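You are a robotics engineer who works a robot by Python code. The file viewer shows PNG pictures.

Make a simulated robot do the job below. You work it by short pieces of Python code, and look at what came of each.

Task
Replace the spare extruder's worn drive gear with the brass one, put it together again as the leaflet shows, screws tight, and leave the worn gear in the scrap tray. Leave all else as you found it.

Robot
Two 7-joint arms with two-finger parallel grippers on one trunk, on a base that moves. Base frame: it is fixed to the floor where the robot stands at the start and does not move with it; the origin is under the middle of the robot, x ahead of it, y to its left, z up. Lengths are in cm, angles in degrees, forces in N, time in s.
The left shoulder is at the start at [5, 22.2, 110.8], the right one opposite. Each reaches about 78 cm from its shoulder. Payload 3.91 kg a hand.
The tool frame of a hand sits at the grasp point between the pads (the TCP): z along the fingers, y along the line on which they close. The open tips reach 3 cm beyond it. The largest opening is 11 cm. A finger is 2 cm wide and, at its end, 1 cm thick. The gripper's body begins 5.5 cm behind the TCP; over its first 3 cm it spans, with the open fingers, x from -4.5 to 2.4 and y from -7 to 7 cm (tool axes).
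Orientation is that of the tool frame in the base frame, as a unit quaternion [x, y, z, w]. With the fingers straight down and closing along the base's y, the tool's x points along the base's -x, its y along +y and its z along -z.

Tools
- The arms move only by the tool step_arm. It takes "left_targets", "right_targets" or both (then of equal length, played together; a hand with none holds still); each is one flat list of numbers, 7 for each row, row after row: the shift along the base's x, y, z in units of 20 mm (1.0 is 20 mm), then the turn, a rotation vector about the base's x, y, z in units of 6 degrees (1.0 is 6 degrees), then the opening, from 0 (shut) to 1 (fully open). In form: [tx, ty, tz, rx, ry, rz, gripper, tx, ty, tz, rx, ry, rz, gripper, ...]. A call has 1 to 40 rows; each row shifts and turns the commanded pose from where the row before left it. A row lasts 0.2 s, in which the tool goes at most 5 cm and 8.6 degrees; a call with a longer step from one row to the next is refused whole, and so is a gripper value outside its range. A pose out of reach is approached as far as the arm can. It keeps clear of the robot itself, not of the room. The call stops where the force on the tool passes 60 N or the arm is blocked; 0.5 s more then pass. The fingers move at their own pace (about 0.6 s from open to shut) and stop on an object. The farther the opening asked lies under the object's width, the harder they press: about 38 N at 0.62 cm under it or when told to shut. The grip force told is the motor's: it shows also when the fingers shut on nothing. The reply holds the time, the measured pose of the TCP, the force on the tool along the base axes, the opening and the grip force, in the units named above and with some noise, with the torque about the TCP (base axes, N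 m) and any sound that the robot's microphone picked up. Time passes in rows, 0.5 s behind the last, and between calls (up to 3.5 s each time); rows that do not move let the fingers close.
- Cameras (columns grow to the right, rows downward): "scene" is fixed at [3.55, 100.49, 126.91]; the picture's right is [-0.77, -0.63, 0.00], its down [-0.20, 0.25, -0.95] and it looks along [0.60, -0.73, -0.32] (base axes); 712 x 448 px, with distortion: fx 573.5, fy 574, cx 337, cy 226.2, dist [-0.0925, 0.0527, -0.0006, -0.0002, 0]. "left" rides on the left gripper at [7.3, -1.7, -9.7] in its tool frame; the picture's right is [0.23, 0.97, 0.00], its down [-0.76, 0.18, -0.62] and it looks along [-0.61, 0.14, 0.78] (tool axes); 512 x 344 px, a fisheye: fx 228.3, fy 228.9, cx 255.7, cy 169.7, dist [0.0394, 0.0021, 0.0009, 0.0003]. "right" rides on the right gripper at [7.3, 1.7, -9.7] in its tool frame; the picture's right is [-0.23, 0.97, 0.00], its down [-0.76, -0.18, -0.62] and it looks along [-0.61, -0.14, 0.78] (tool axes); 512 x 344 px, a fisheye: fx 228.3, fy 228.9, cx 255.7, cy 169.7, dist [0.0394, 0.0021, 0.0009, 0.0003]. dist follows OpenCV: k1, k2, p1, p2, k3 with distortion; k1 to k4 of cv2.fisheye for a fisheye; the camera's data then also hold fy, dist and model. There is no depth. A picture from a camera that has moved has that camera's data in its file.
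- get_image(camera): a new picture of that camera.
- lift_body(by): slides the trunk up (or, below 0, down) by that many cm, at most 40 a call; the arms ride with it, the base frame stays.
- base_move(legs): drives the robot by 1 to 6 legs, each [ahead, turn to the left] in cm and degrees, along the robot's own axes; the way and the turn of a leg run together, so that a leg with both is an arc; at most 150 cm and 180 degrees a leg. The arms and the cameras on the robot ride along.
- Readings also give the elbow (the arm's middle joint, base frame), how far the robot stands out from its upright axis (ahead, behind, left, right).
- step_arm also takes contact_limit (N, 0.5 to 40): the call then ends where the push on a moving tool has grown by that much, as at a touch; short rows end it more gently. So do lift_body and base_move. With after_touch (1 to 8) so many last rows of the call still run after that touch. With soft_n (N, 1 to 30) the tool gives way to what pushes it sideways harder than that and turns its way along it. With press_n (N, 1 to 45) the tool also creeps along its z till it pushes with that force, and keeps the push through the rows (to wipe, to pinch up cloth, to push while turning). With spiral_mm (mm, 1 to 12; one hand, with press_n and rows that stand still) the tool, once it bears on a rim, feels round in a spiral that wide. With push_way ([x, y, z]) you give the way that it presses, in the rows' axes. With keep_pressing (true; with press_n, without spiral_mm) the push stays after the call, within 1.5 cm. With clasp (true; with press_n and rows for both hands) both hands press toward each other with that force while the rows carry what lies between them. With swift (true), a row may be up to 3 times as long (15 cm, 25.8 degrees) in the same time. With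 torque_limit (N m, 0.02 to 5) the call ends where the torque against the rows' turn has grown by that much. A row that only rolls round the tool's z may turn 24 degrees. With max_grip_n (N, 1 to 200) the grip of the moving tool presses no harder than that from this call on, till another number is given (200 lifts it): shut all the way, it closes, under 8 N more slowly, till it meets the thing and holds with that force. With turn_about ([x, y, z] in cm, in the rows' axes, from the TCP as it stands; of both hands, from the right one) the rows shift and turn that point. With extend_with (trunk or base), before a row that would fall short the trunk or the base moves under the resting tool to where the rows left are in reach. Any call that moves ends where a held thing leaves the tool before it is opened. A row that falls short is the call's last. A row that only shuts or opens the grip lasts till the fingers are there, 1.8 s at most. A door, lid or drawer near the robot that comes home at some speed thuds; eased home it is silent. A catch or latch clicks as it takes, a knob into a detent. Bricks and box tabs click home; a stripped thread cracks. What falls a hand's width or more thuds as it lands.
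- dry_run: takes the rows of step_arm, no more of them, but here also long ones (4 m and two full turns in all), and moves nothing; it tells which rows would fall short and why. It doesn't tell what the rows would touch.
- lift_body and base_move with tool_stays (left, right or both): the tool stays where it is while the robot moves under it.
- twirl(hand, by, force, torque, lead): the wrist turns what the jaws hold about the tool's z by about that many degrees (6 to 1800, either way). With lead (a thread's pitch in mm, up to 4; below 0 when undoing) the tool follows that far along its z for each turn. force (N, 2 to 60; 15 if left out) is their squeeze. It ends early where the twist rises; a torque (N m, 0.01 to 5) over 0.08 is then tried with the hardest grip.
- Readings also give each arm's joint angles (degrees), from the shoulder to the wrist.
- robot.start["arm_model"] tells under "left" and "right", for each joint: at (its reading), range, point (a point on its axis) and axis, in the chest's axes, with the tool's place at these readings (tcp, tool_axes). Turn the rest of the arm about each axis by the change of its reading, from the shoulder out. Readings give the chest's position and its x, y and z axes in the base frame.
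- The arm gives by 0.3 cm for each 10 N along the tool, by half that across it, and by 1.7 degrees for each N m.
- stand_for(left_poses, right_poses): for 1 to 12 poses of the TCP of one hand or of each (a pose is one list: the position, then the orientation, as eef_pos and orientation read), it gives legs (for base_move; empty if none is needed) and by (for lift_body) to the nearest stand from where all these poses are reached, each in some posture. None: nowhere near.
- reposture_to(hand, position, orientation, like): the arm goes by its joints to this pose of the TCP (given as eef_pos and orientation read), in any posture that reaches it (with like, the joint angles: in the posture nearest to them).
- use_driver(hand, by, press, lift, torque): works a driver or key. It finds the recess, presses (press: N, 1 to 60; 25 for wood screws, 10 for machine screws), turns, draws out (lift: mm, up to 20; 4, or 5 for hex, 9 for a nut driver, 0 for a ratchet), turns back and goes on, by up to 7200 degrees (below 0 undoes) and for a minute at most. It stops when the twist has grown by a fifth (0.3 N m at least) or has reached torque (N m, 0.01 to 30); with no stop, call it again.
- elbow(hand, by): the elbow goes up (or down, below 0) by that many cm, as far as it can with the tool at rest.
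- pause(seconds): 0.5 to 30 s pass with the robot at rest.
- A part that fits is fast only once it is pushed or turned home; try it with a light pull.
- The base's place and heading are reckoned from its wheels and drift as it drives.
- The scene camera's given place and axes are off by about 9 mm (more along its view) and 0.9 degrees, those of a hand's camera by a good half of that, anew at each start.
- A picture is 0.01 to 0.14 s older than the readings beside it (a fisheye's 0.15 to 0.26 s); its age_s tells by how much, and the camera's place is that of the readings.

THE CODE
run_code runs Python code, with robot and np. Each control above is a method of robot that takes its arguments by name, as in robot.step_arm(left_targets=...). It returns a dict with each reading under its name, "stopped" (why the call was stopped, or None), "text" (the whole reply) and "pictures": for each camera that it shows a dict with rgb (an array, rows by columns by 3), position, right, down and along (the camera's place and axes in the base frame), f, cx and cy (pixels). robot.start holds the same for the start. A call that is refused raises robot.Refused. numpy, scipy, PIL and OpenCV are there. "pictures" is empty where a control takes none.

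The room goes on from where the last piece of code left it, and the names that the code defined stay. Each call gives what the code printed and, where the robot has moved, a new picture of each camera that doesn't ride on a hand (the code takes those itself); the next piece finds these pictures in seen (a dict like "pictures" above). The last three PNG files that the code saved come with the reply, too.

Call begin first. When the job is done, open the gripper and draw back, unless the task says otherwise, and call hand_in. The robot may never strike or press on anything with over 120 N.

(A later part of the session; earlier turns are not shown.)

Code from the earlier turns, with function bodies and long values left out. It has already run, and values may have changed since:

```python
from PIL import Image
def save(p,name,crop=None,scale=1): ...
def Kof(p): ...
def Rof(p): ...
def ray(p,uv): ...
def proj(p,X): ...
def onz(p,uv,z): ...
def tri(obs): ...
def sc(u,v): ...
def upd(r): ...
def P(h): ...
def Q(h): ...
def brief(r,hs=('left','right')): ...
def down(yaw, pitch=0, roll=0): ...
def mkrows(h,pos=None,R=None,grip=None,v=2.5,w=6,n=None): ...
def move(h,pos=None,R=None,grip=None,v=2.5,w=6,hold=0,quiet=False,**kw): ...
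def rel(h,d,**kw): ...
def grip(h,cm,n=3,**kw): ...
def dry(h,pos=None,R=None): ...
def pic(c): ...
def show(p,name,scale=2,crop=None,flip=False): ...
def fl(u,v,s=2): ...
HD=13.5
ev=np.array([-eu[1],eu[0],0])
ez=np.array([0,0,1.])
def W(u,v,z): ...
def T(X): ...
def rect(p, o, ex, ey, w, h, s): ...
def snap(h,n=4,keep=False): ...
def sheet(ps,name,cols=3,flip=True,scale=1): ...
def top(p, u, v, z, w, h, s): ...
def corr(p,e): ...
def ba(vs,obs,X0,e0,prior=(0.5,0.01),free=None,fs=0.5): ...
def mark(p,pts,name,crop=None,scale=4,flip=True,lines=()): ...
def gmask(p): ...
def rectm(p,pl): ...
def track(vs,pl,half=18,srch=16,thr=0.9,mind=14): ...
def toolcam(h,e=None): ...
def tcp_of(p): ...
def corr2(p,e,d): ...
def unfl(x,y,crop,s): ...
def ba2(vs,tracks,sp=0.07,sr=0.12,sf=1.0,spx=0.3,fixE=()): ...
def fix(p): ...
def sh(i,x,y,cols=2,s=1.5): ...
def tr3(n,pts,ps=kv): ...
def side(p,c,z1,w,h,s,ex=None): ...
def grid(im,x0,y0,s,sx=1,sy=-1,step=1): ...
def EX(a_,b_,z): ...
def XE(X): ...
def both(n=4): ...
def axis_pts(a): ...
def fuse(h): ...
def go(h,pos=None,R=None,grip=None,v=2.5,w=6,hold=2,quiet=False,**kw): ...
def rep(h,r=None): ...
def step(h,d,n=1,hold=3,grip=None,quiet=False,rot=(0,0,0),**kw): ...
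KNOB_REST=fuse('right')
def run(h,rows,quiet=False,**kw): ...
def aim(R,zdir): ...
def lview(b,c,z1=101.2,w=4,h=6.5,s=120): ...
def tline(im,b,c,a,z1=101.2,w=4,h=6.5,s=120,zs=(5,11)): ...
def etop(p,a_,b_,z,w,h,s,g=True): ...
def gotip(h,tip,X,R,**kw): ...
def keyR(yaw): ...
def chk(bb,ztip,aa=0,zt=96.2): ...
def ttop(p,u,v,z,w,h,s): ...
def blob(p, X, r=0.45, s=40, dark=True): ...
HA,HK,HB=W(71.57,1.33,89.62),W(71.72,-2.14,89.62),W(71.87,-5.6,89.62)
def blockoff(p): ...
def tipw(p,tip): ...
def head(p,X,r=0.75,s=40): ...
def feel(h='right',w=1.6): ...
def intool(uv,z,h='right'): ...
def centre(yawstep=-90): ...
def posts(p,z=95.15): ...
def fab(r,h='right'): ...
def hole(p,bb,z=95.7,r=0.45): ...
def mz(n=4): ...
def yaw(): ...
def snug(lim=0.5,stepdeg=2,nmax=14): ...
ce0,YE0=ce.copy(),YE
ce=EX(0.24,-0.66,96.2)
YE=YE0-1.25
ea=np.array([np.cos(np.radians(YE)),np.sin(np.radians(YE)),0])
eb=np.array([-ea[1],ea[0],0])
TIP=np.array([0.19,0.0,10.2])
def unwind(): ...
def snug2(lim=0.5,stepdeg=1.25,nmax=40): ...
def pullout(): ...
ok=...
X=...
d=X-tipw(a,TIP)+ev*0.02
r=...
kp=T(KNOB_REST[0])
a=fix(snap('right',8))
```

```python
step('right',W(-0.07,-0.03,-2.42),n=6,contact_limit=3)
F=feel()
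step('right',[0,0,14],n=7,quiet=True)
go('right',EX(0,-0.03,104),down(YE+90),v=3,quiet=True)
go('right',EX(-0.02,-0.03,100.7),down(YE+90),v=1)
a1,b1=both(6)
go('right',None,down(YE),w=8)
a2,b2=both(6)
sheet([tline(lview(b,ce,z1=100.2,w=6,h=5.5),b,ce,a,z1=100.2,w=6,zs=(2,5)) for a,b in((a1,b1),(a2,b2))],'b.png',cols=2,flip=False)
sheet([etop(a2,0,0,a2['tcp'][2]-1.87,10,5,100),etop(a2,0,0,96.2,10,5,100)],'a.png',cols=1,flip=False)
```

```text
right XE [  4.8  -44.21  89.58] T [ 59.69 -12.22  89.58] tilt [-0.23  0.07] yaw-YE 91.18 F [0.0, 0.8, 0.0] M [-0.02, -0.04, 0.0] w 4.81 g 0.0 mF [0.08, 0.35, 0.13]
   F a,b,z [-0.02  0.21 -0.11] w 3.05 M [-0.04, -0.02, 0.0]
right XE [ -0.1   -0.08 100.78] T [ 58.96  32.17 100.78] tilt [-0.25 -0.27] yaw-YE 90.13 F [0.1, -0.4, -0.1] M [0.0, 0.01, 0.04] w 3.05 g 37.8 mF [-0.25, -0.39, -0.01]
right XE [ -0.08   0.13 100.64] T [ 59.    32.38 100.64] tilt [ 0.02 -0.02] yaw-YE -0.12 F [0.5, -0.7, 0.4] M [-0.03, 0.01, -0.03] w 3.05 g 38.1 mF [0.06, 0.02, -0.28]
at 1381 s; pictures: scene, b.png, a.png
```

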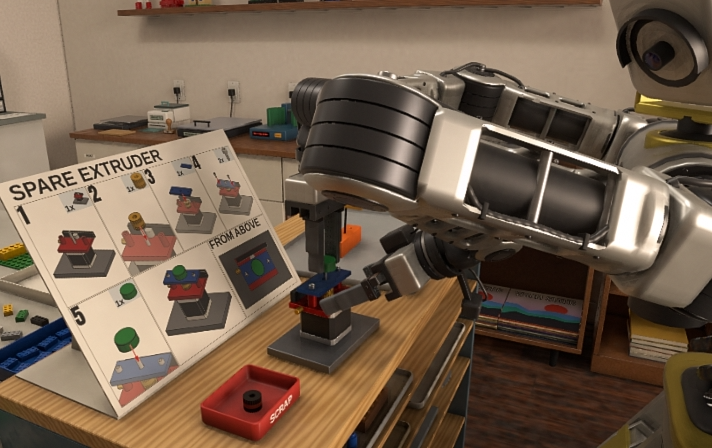

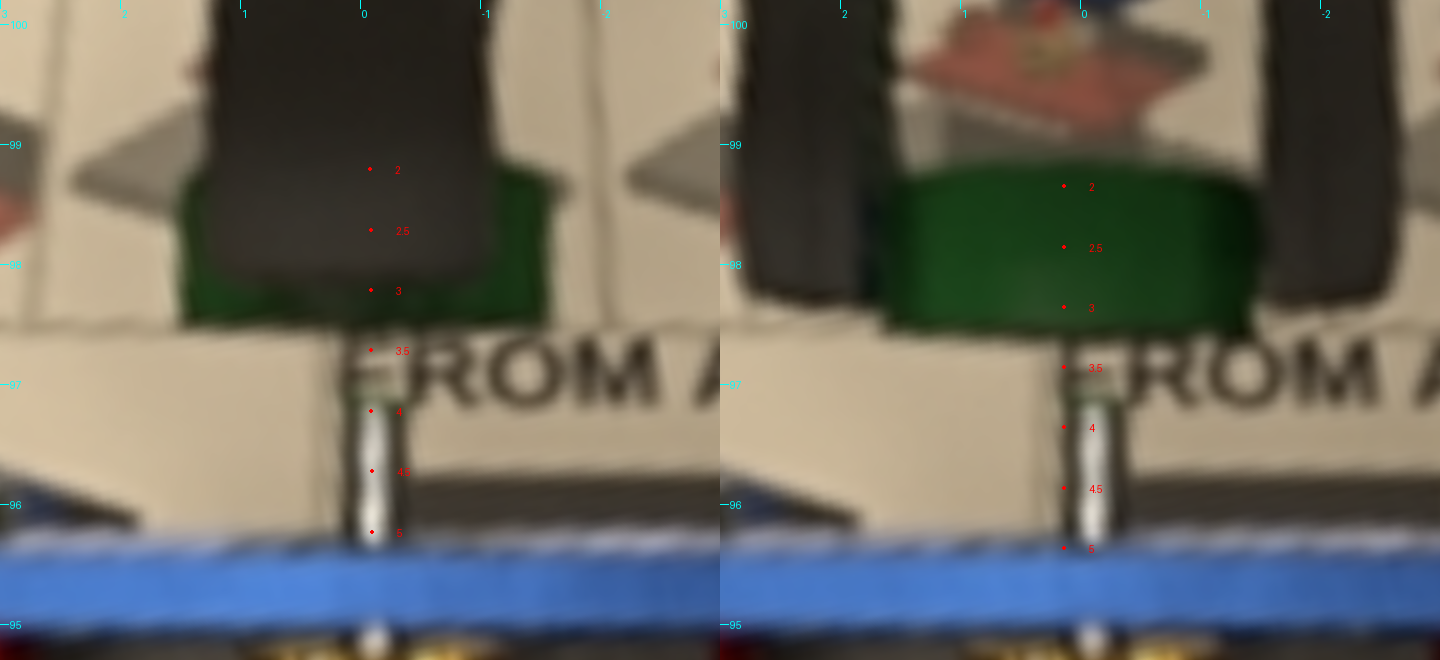

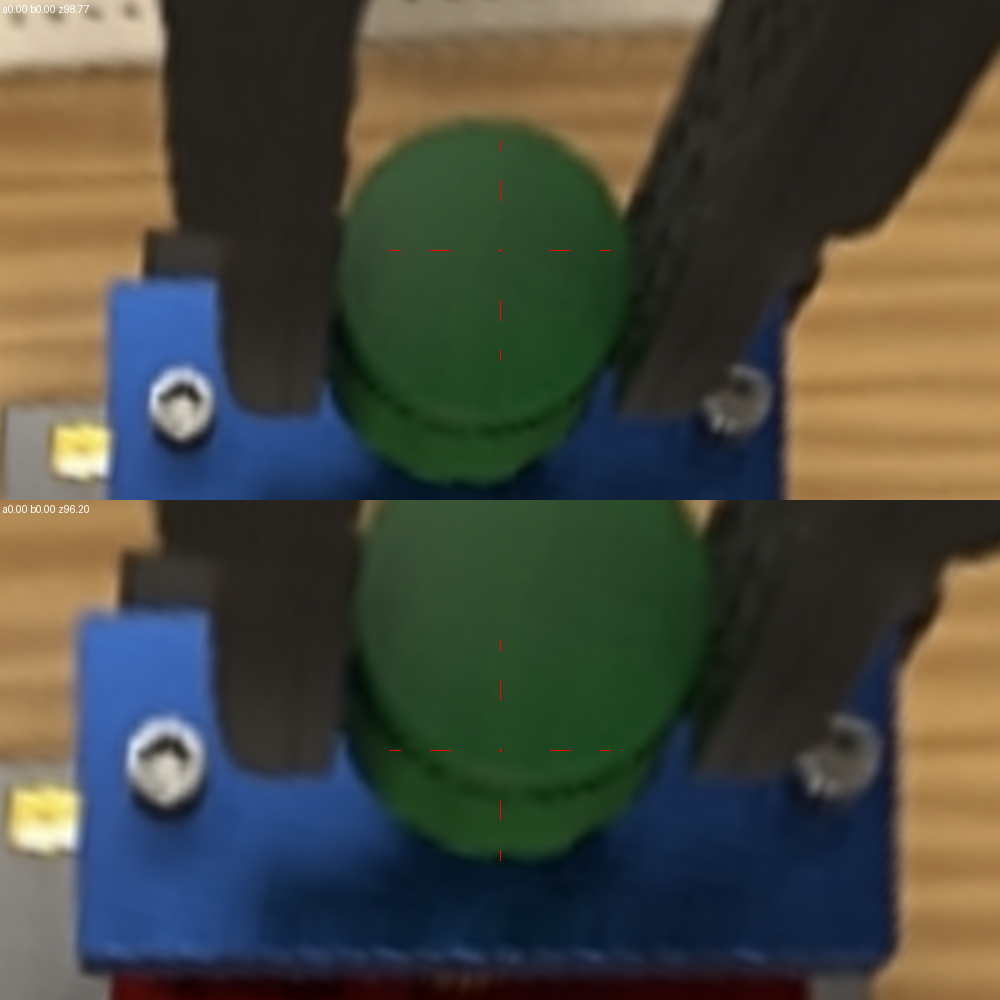

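```python
step('right',-eb*0.11-ez*0.2,rot=(0,0,90),n=10)
a,b=both(6); m1=lview(b,ce,z1=100.2,w=6,h=5.5)
Image.fromarray(np.hstack([m1,etop(a,0,0,a['tcp'][2]-1.93,5.5,5.5,120)])).save('a.png')
Image.fromarray(etop(a,0,-3.38,96.2,3,3,120)).save('b.png')
```

```text
right XE [ -0.07  -0.04 100.51] T [ 59.    32.21 100.51] tilt [-0.21  0.12] yaw-YE 89.96 F [0.2, -0.7, -0.1] M [0.0, -0.01, -0.02] w 3.05 g 37.7 mF [0.01, -0.25, -0.08]
at 1383 s; pictures: scene, a.png, b.png
```

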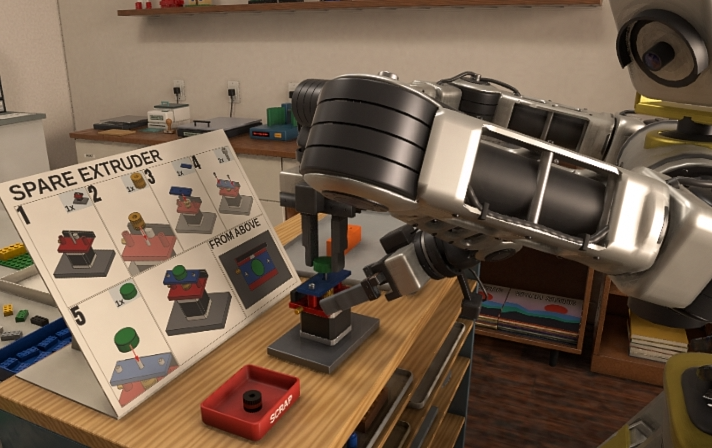

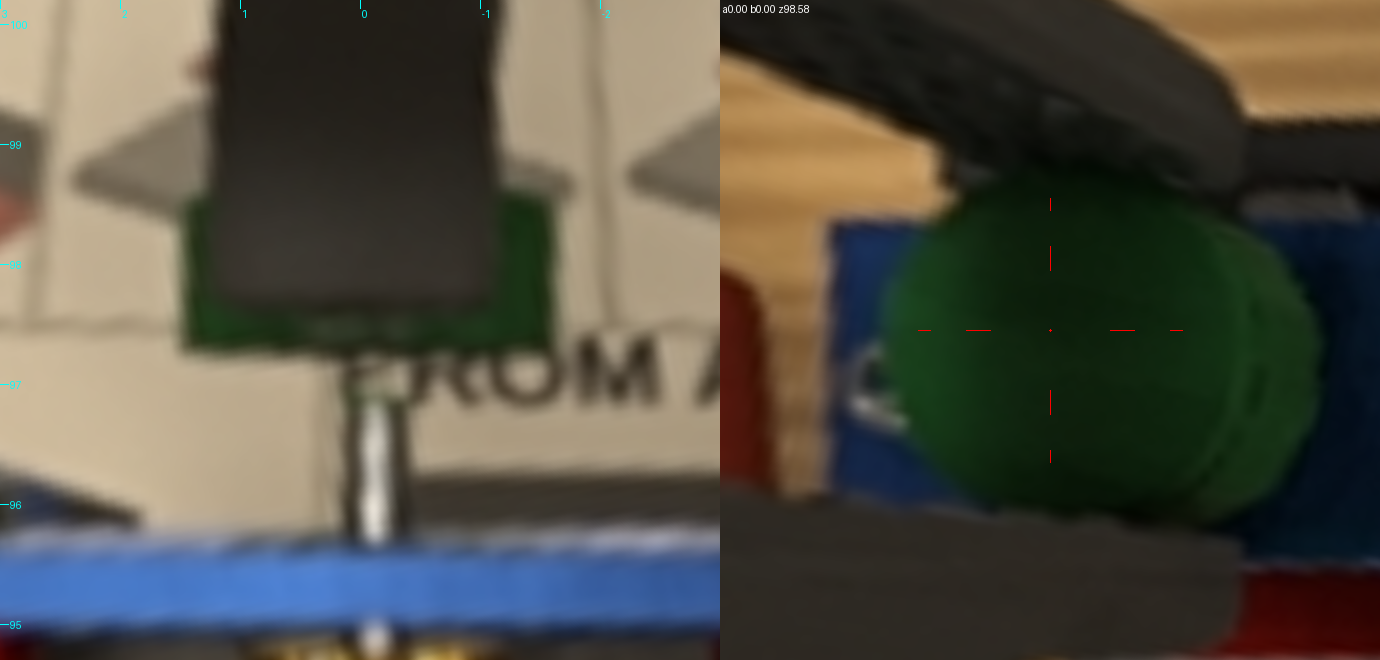

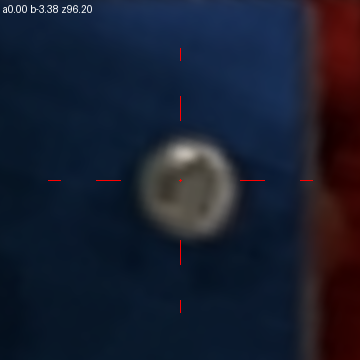

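```python
step('right',-eb*0.04+ea*0.06,quiet=True)
r=step('right',[0,0,-1.4],n=14,hold=0,contact_limit=3)
r=step('right',[0,0,0],hold=3)
a,b=both(6); Image.fromarray(lview(b,ce,z1=100.2,w=6,h=5.5)).save('a.png')
```

```text
[stopped] stopped in row 12 (right hand): the force on the tool changed by as much as was asked; the commanded pose now 
right XE [-0.04 -0.02 99.45] T [59.03 32.22 99.45] tilt [-0.22  0.07] yaw-YE 89.92 F [-0.3, -0.6, -0.7] M [-0.01, 0.04, 0.01] w 3.05 g 38.3
   >> stopped in row 12 (right hand): the force on the tool changed by as much as was asked; the commanded pose now lies on the row's line, as far along as the tool got
right XE [-0.03 -0.02 99.46] T [59.04 32.22 99.46] tilt [-0.31  0.06] yaw-YE 89.98 F [-1.8, -0.9, -1.3] M [-0.06, 0.04, 0.02] w 3.05 g 38.2 mF [-1.78, -1.27, -0.14]
at 1388 s; pictures: scene, a.png
```

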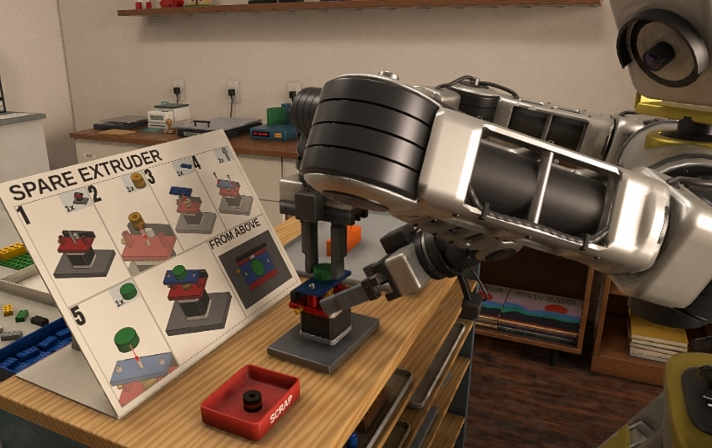

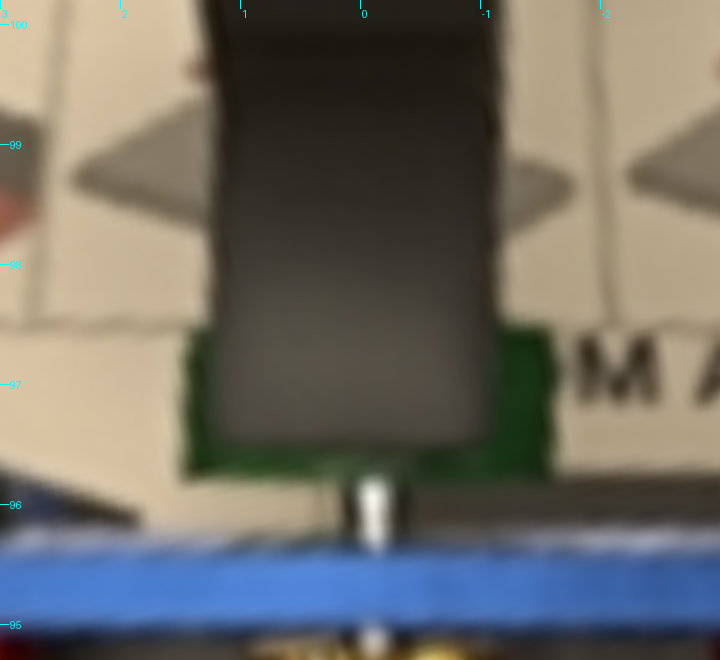

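```python
step('right',np.array([-0.04,-0.03,0]),quiet=True)
for i in range(12):
    r=step('right',[0,0,-0.1],hold=3,quiet=True); F=fab(r); h=[l for l in r['text'].split('\n') if 'heard' in l]
    print(F,XE(fuse('right')[0]),h)
    if h or F[2]>20: break
a,b=both(6); Image.fromarray(lview(b,ce,z1=100.2,w=6,h=5.5)).save('a.png')
```

```text
[-0.56 -0.23 -0.15] [-0.03 -0.02 99.41] []
[ 0.02 -0.44  0.16] [-0.04 -0.07 99.28] []
[ 0.1   0.06 -0.18] [-0.11 -0.13 99.16] []
[0.46 0.1  1.85] [-0.1  -0.13 99.15] []
[-0.91  1.13  4.91] [-0.13 -0.15 99.2 ] ['heard: snap']
at 1394 s; pictures: scene, a.png
```

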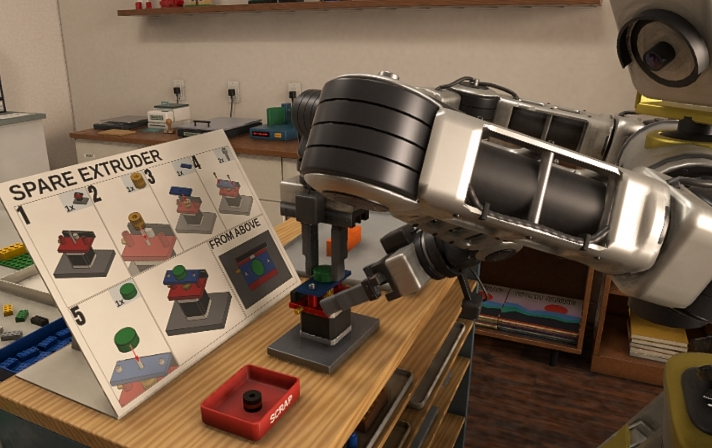

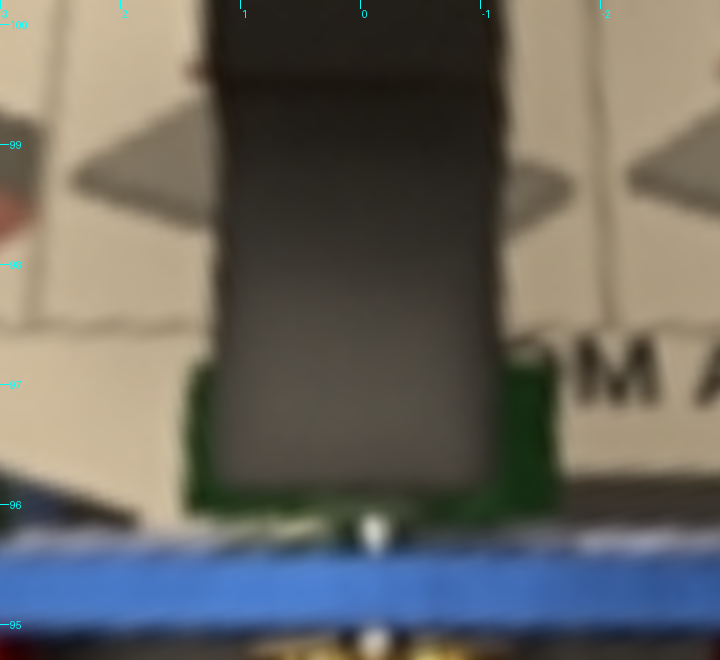

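```python
for dz in (0.17,0.08,0.06):
    r=step('right',[0,0,dz],hold=3,quiet=True); F=fab(r); print(F,[l for l in r['text'].split('\n') if 'heard' in l])
    if F[2]<-2: break
r=step('right',[0,0,F[2]*0.04],hold=3)
step('right',[0,0,0],grip=4.4/11,hold=4)
step('right',[0,0,5],n=6,contact_limit=5)
go('right',EX(1.5,-2,104),down(YE),grip=1.0,w=8)
a,b=both(8)
Image.fromarray(grid(side(b,ce,99.5,12,9,90),-6,99.5,90)).save('b.png')
Image.fromarray(etop(a,0,0,95.7,14,9,80,g=False)).save('a.png'); show(b,'c.png',flip=True)
```

```text
[-0.27 -0.14  1.08] []
[-0.28  0.24  0.23] []
[-2.76 -1.83 -2.26] []
right XE [-0.12 -0.07 99.16] T [58.95 32.18 99.16] tilt [-0.3   0.02] yaw-YE 89.91 F [-2.2, -0.8, -0.7] M [-0.04, 0.02, -0.04] w 3.05 g 38.0 mF [-1.91, -1.45, -0.06]
right XE [-0.04 -0.1  99.19] T [59.02 32.15 99.19] tilt [-0.14  0.18] yaw-YE 89.90 F [0.1, -0.1, -0.5] M [0.0, 0.0, 0.01] w 4.39 g 0.1 mF [-0.41, -0.34, -0.12]
right XE [ -0.02  -0.14 104.15] T [ 59.04  32.1  104.15] tilt [-0.12  0.17] yaw-YE 89.93 F [-0.4, -0.4, -0.4] M [0.02, 0.0, 0.0] w 4.39 g 0.0 mF [0.29, 0.03, 0.12]
right XE [  1.37  -2.02 104.08] T [ 60.24  30.1  104.08] tilt [ 0.12 -0.12] yaw-YE -0.28 F [-0.4, 0.2, 0.4] M [-0.01, -0.01, 0.02] w 11.04 g 0.1 mF [-0.24, -0.55, 0.13]
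at 1404 s; pictures: scene, b.png, a.png, c.png
```

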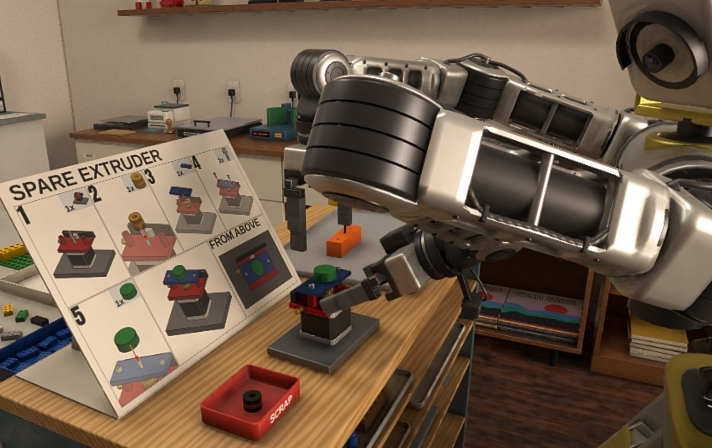

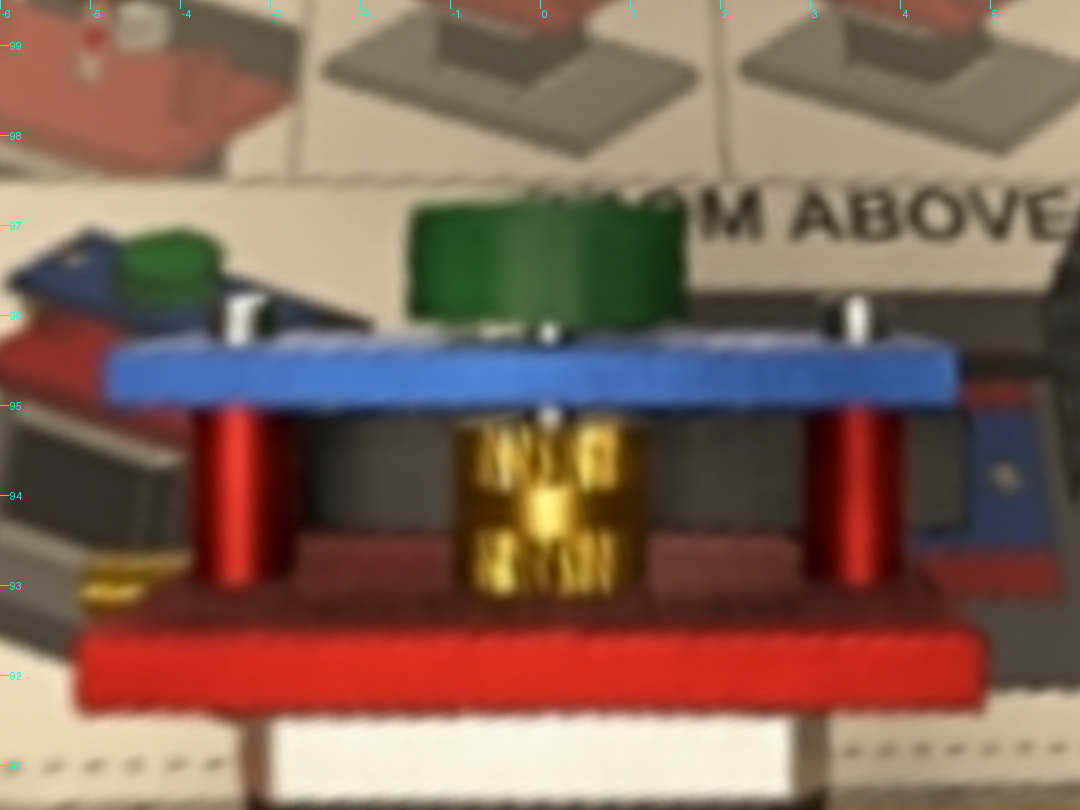

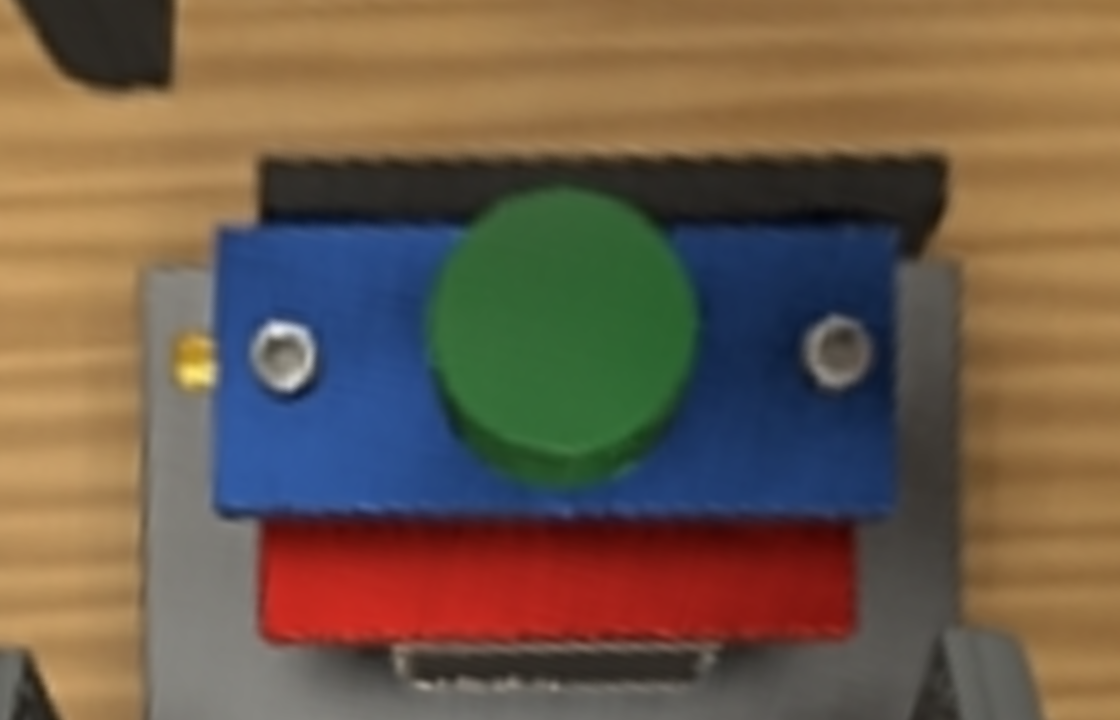

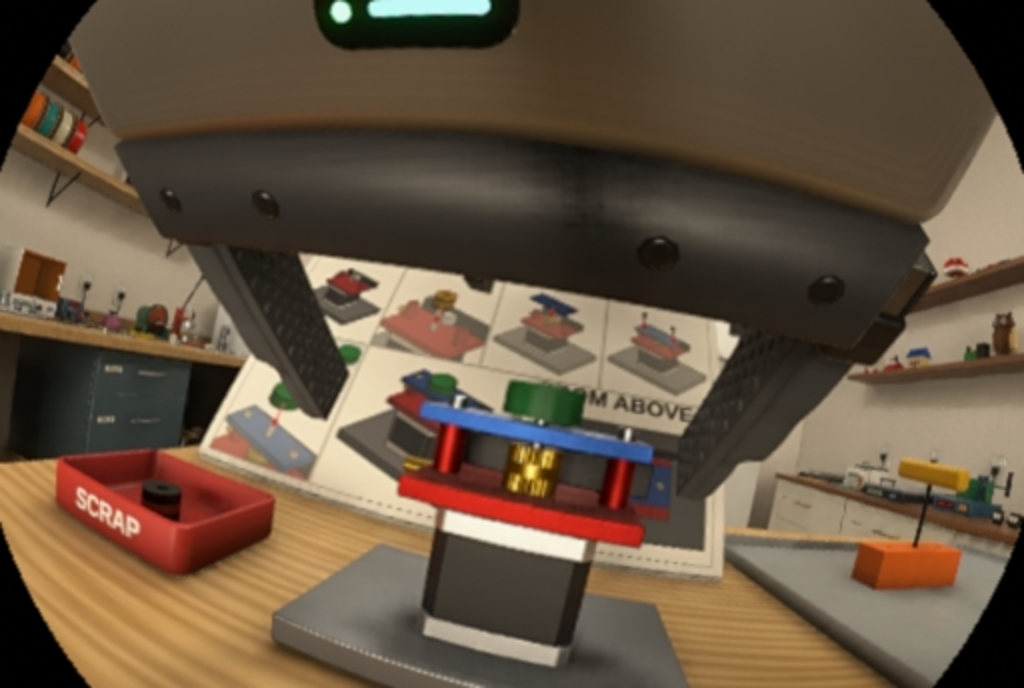

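```python
go('right',W(54,6,113),down(HD),quiet=True)
go('left',W(52.5,36,108),down(HD,25),quiet=True)
go('left',W(52,42,114),down(HD))
rep('right')
a,b=both(4); sheet([b,a],'a.png',cols=2,scale=1.5)
```

```text
left XE [ -8.03   8.91 114.13] T [ 51.92  41.87 114.13] tilt [-0.11 -0.3 ] yaw-YE 5.30 F [-0.3, 0.7, -0.3] M [0.0, -0.04, -0.02] w 11.02 g 0.1 mF [-0.18, 0.58, 0.44]
right XE [ -2.55 -26.65 112.98] T [ 54.02   5.95 112.98] tilt [-0.13 -0.11] yaw-YE 5.73 F [-0.4, -0.4, 0.0] M [0.03, 0.0, 0.0] w 11.04 g 0.1
at 1410 s; pictures: scene, a.png
```

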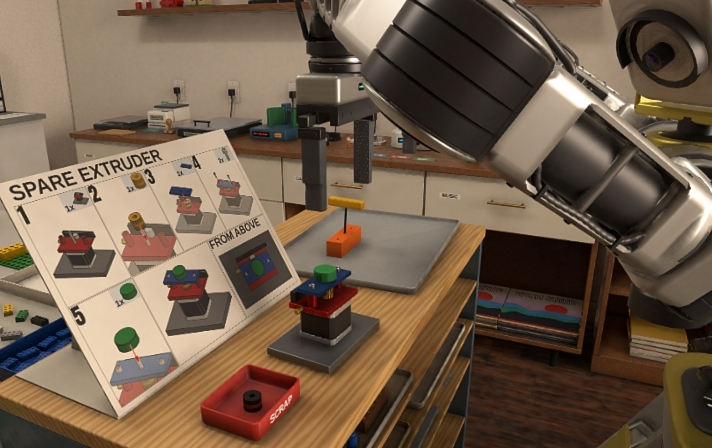

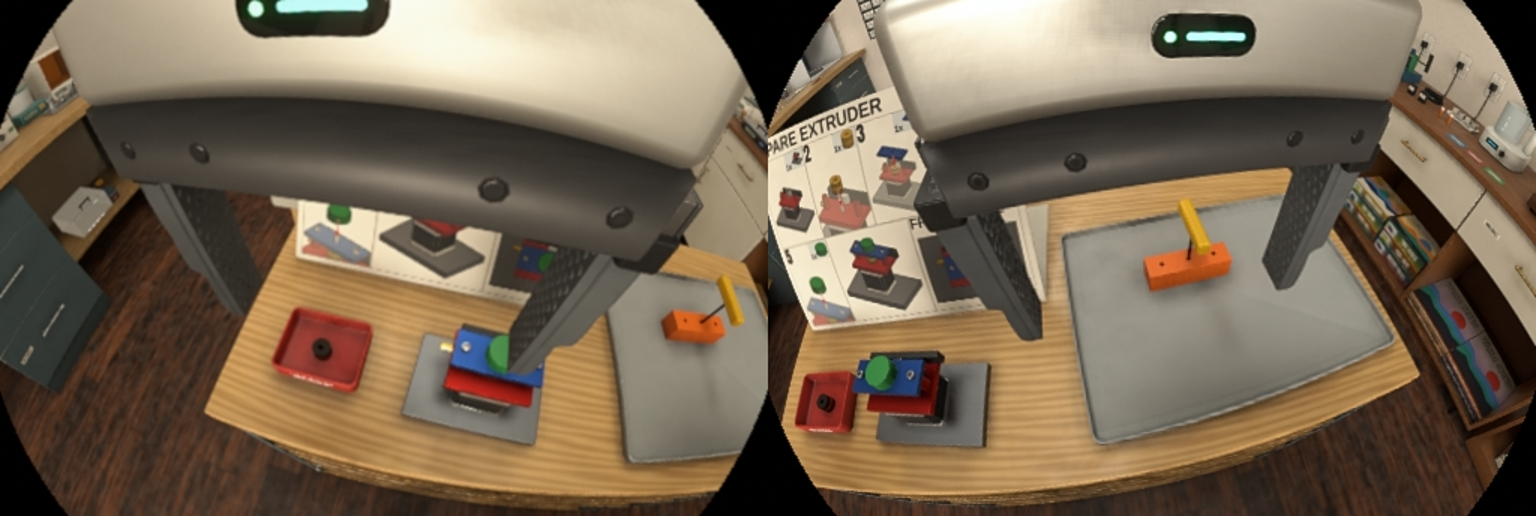

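Request:
hand_in()

```text
Handed in.
```

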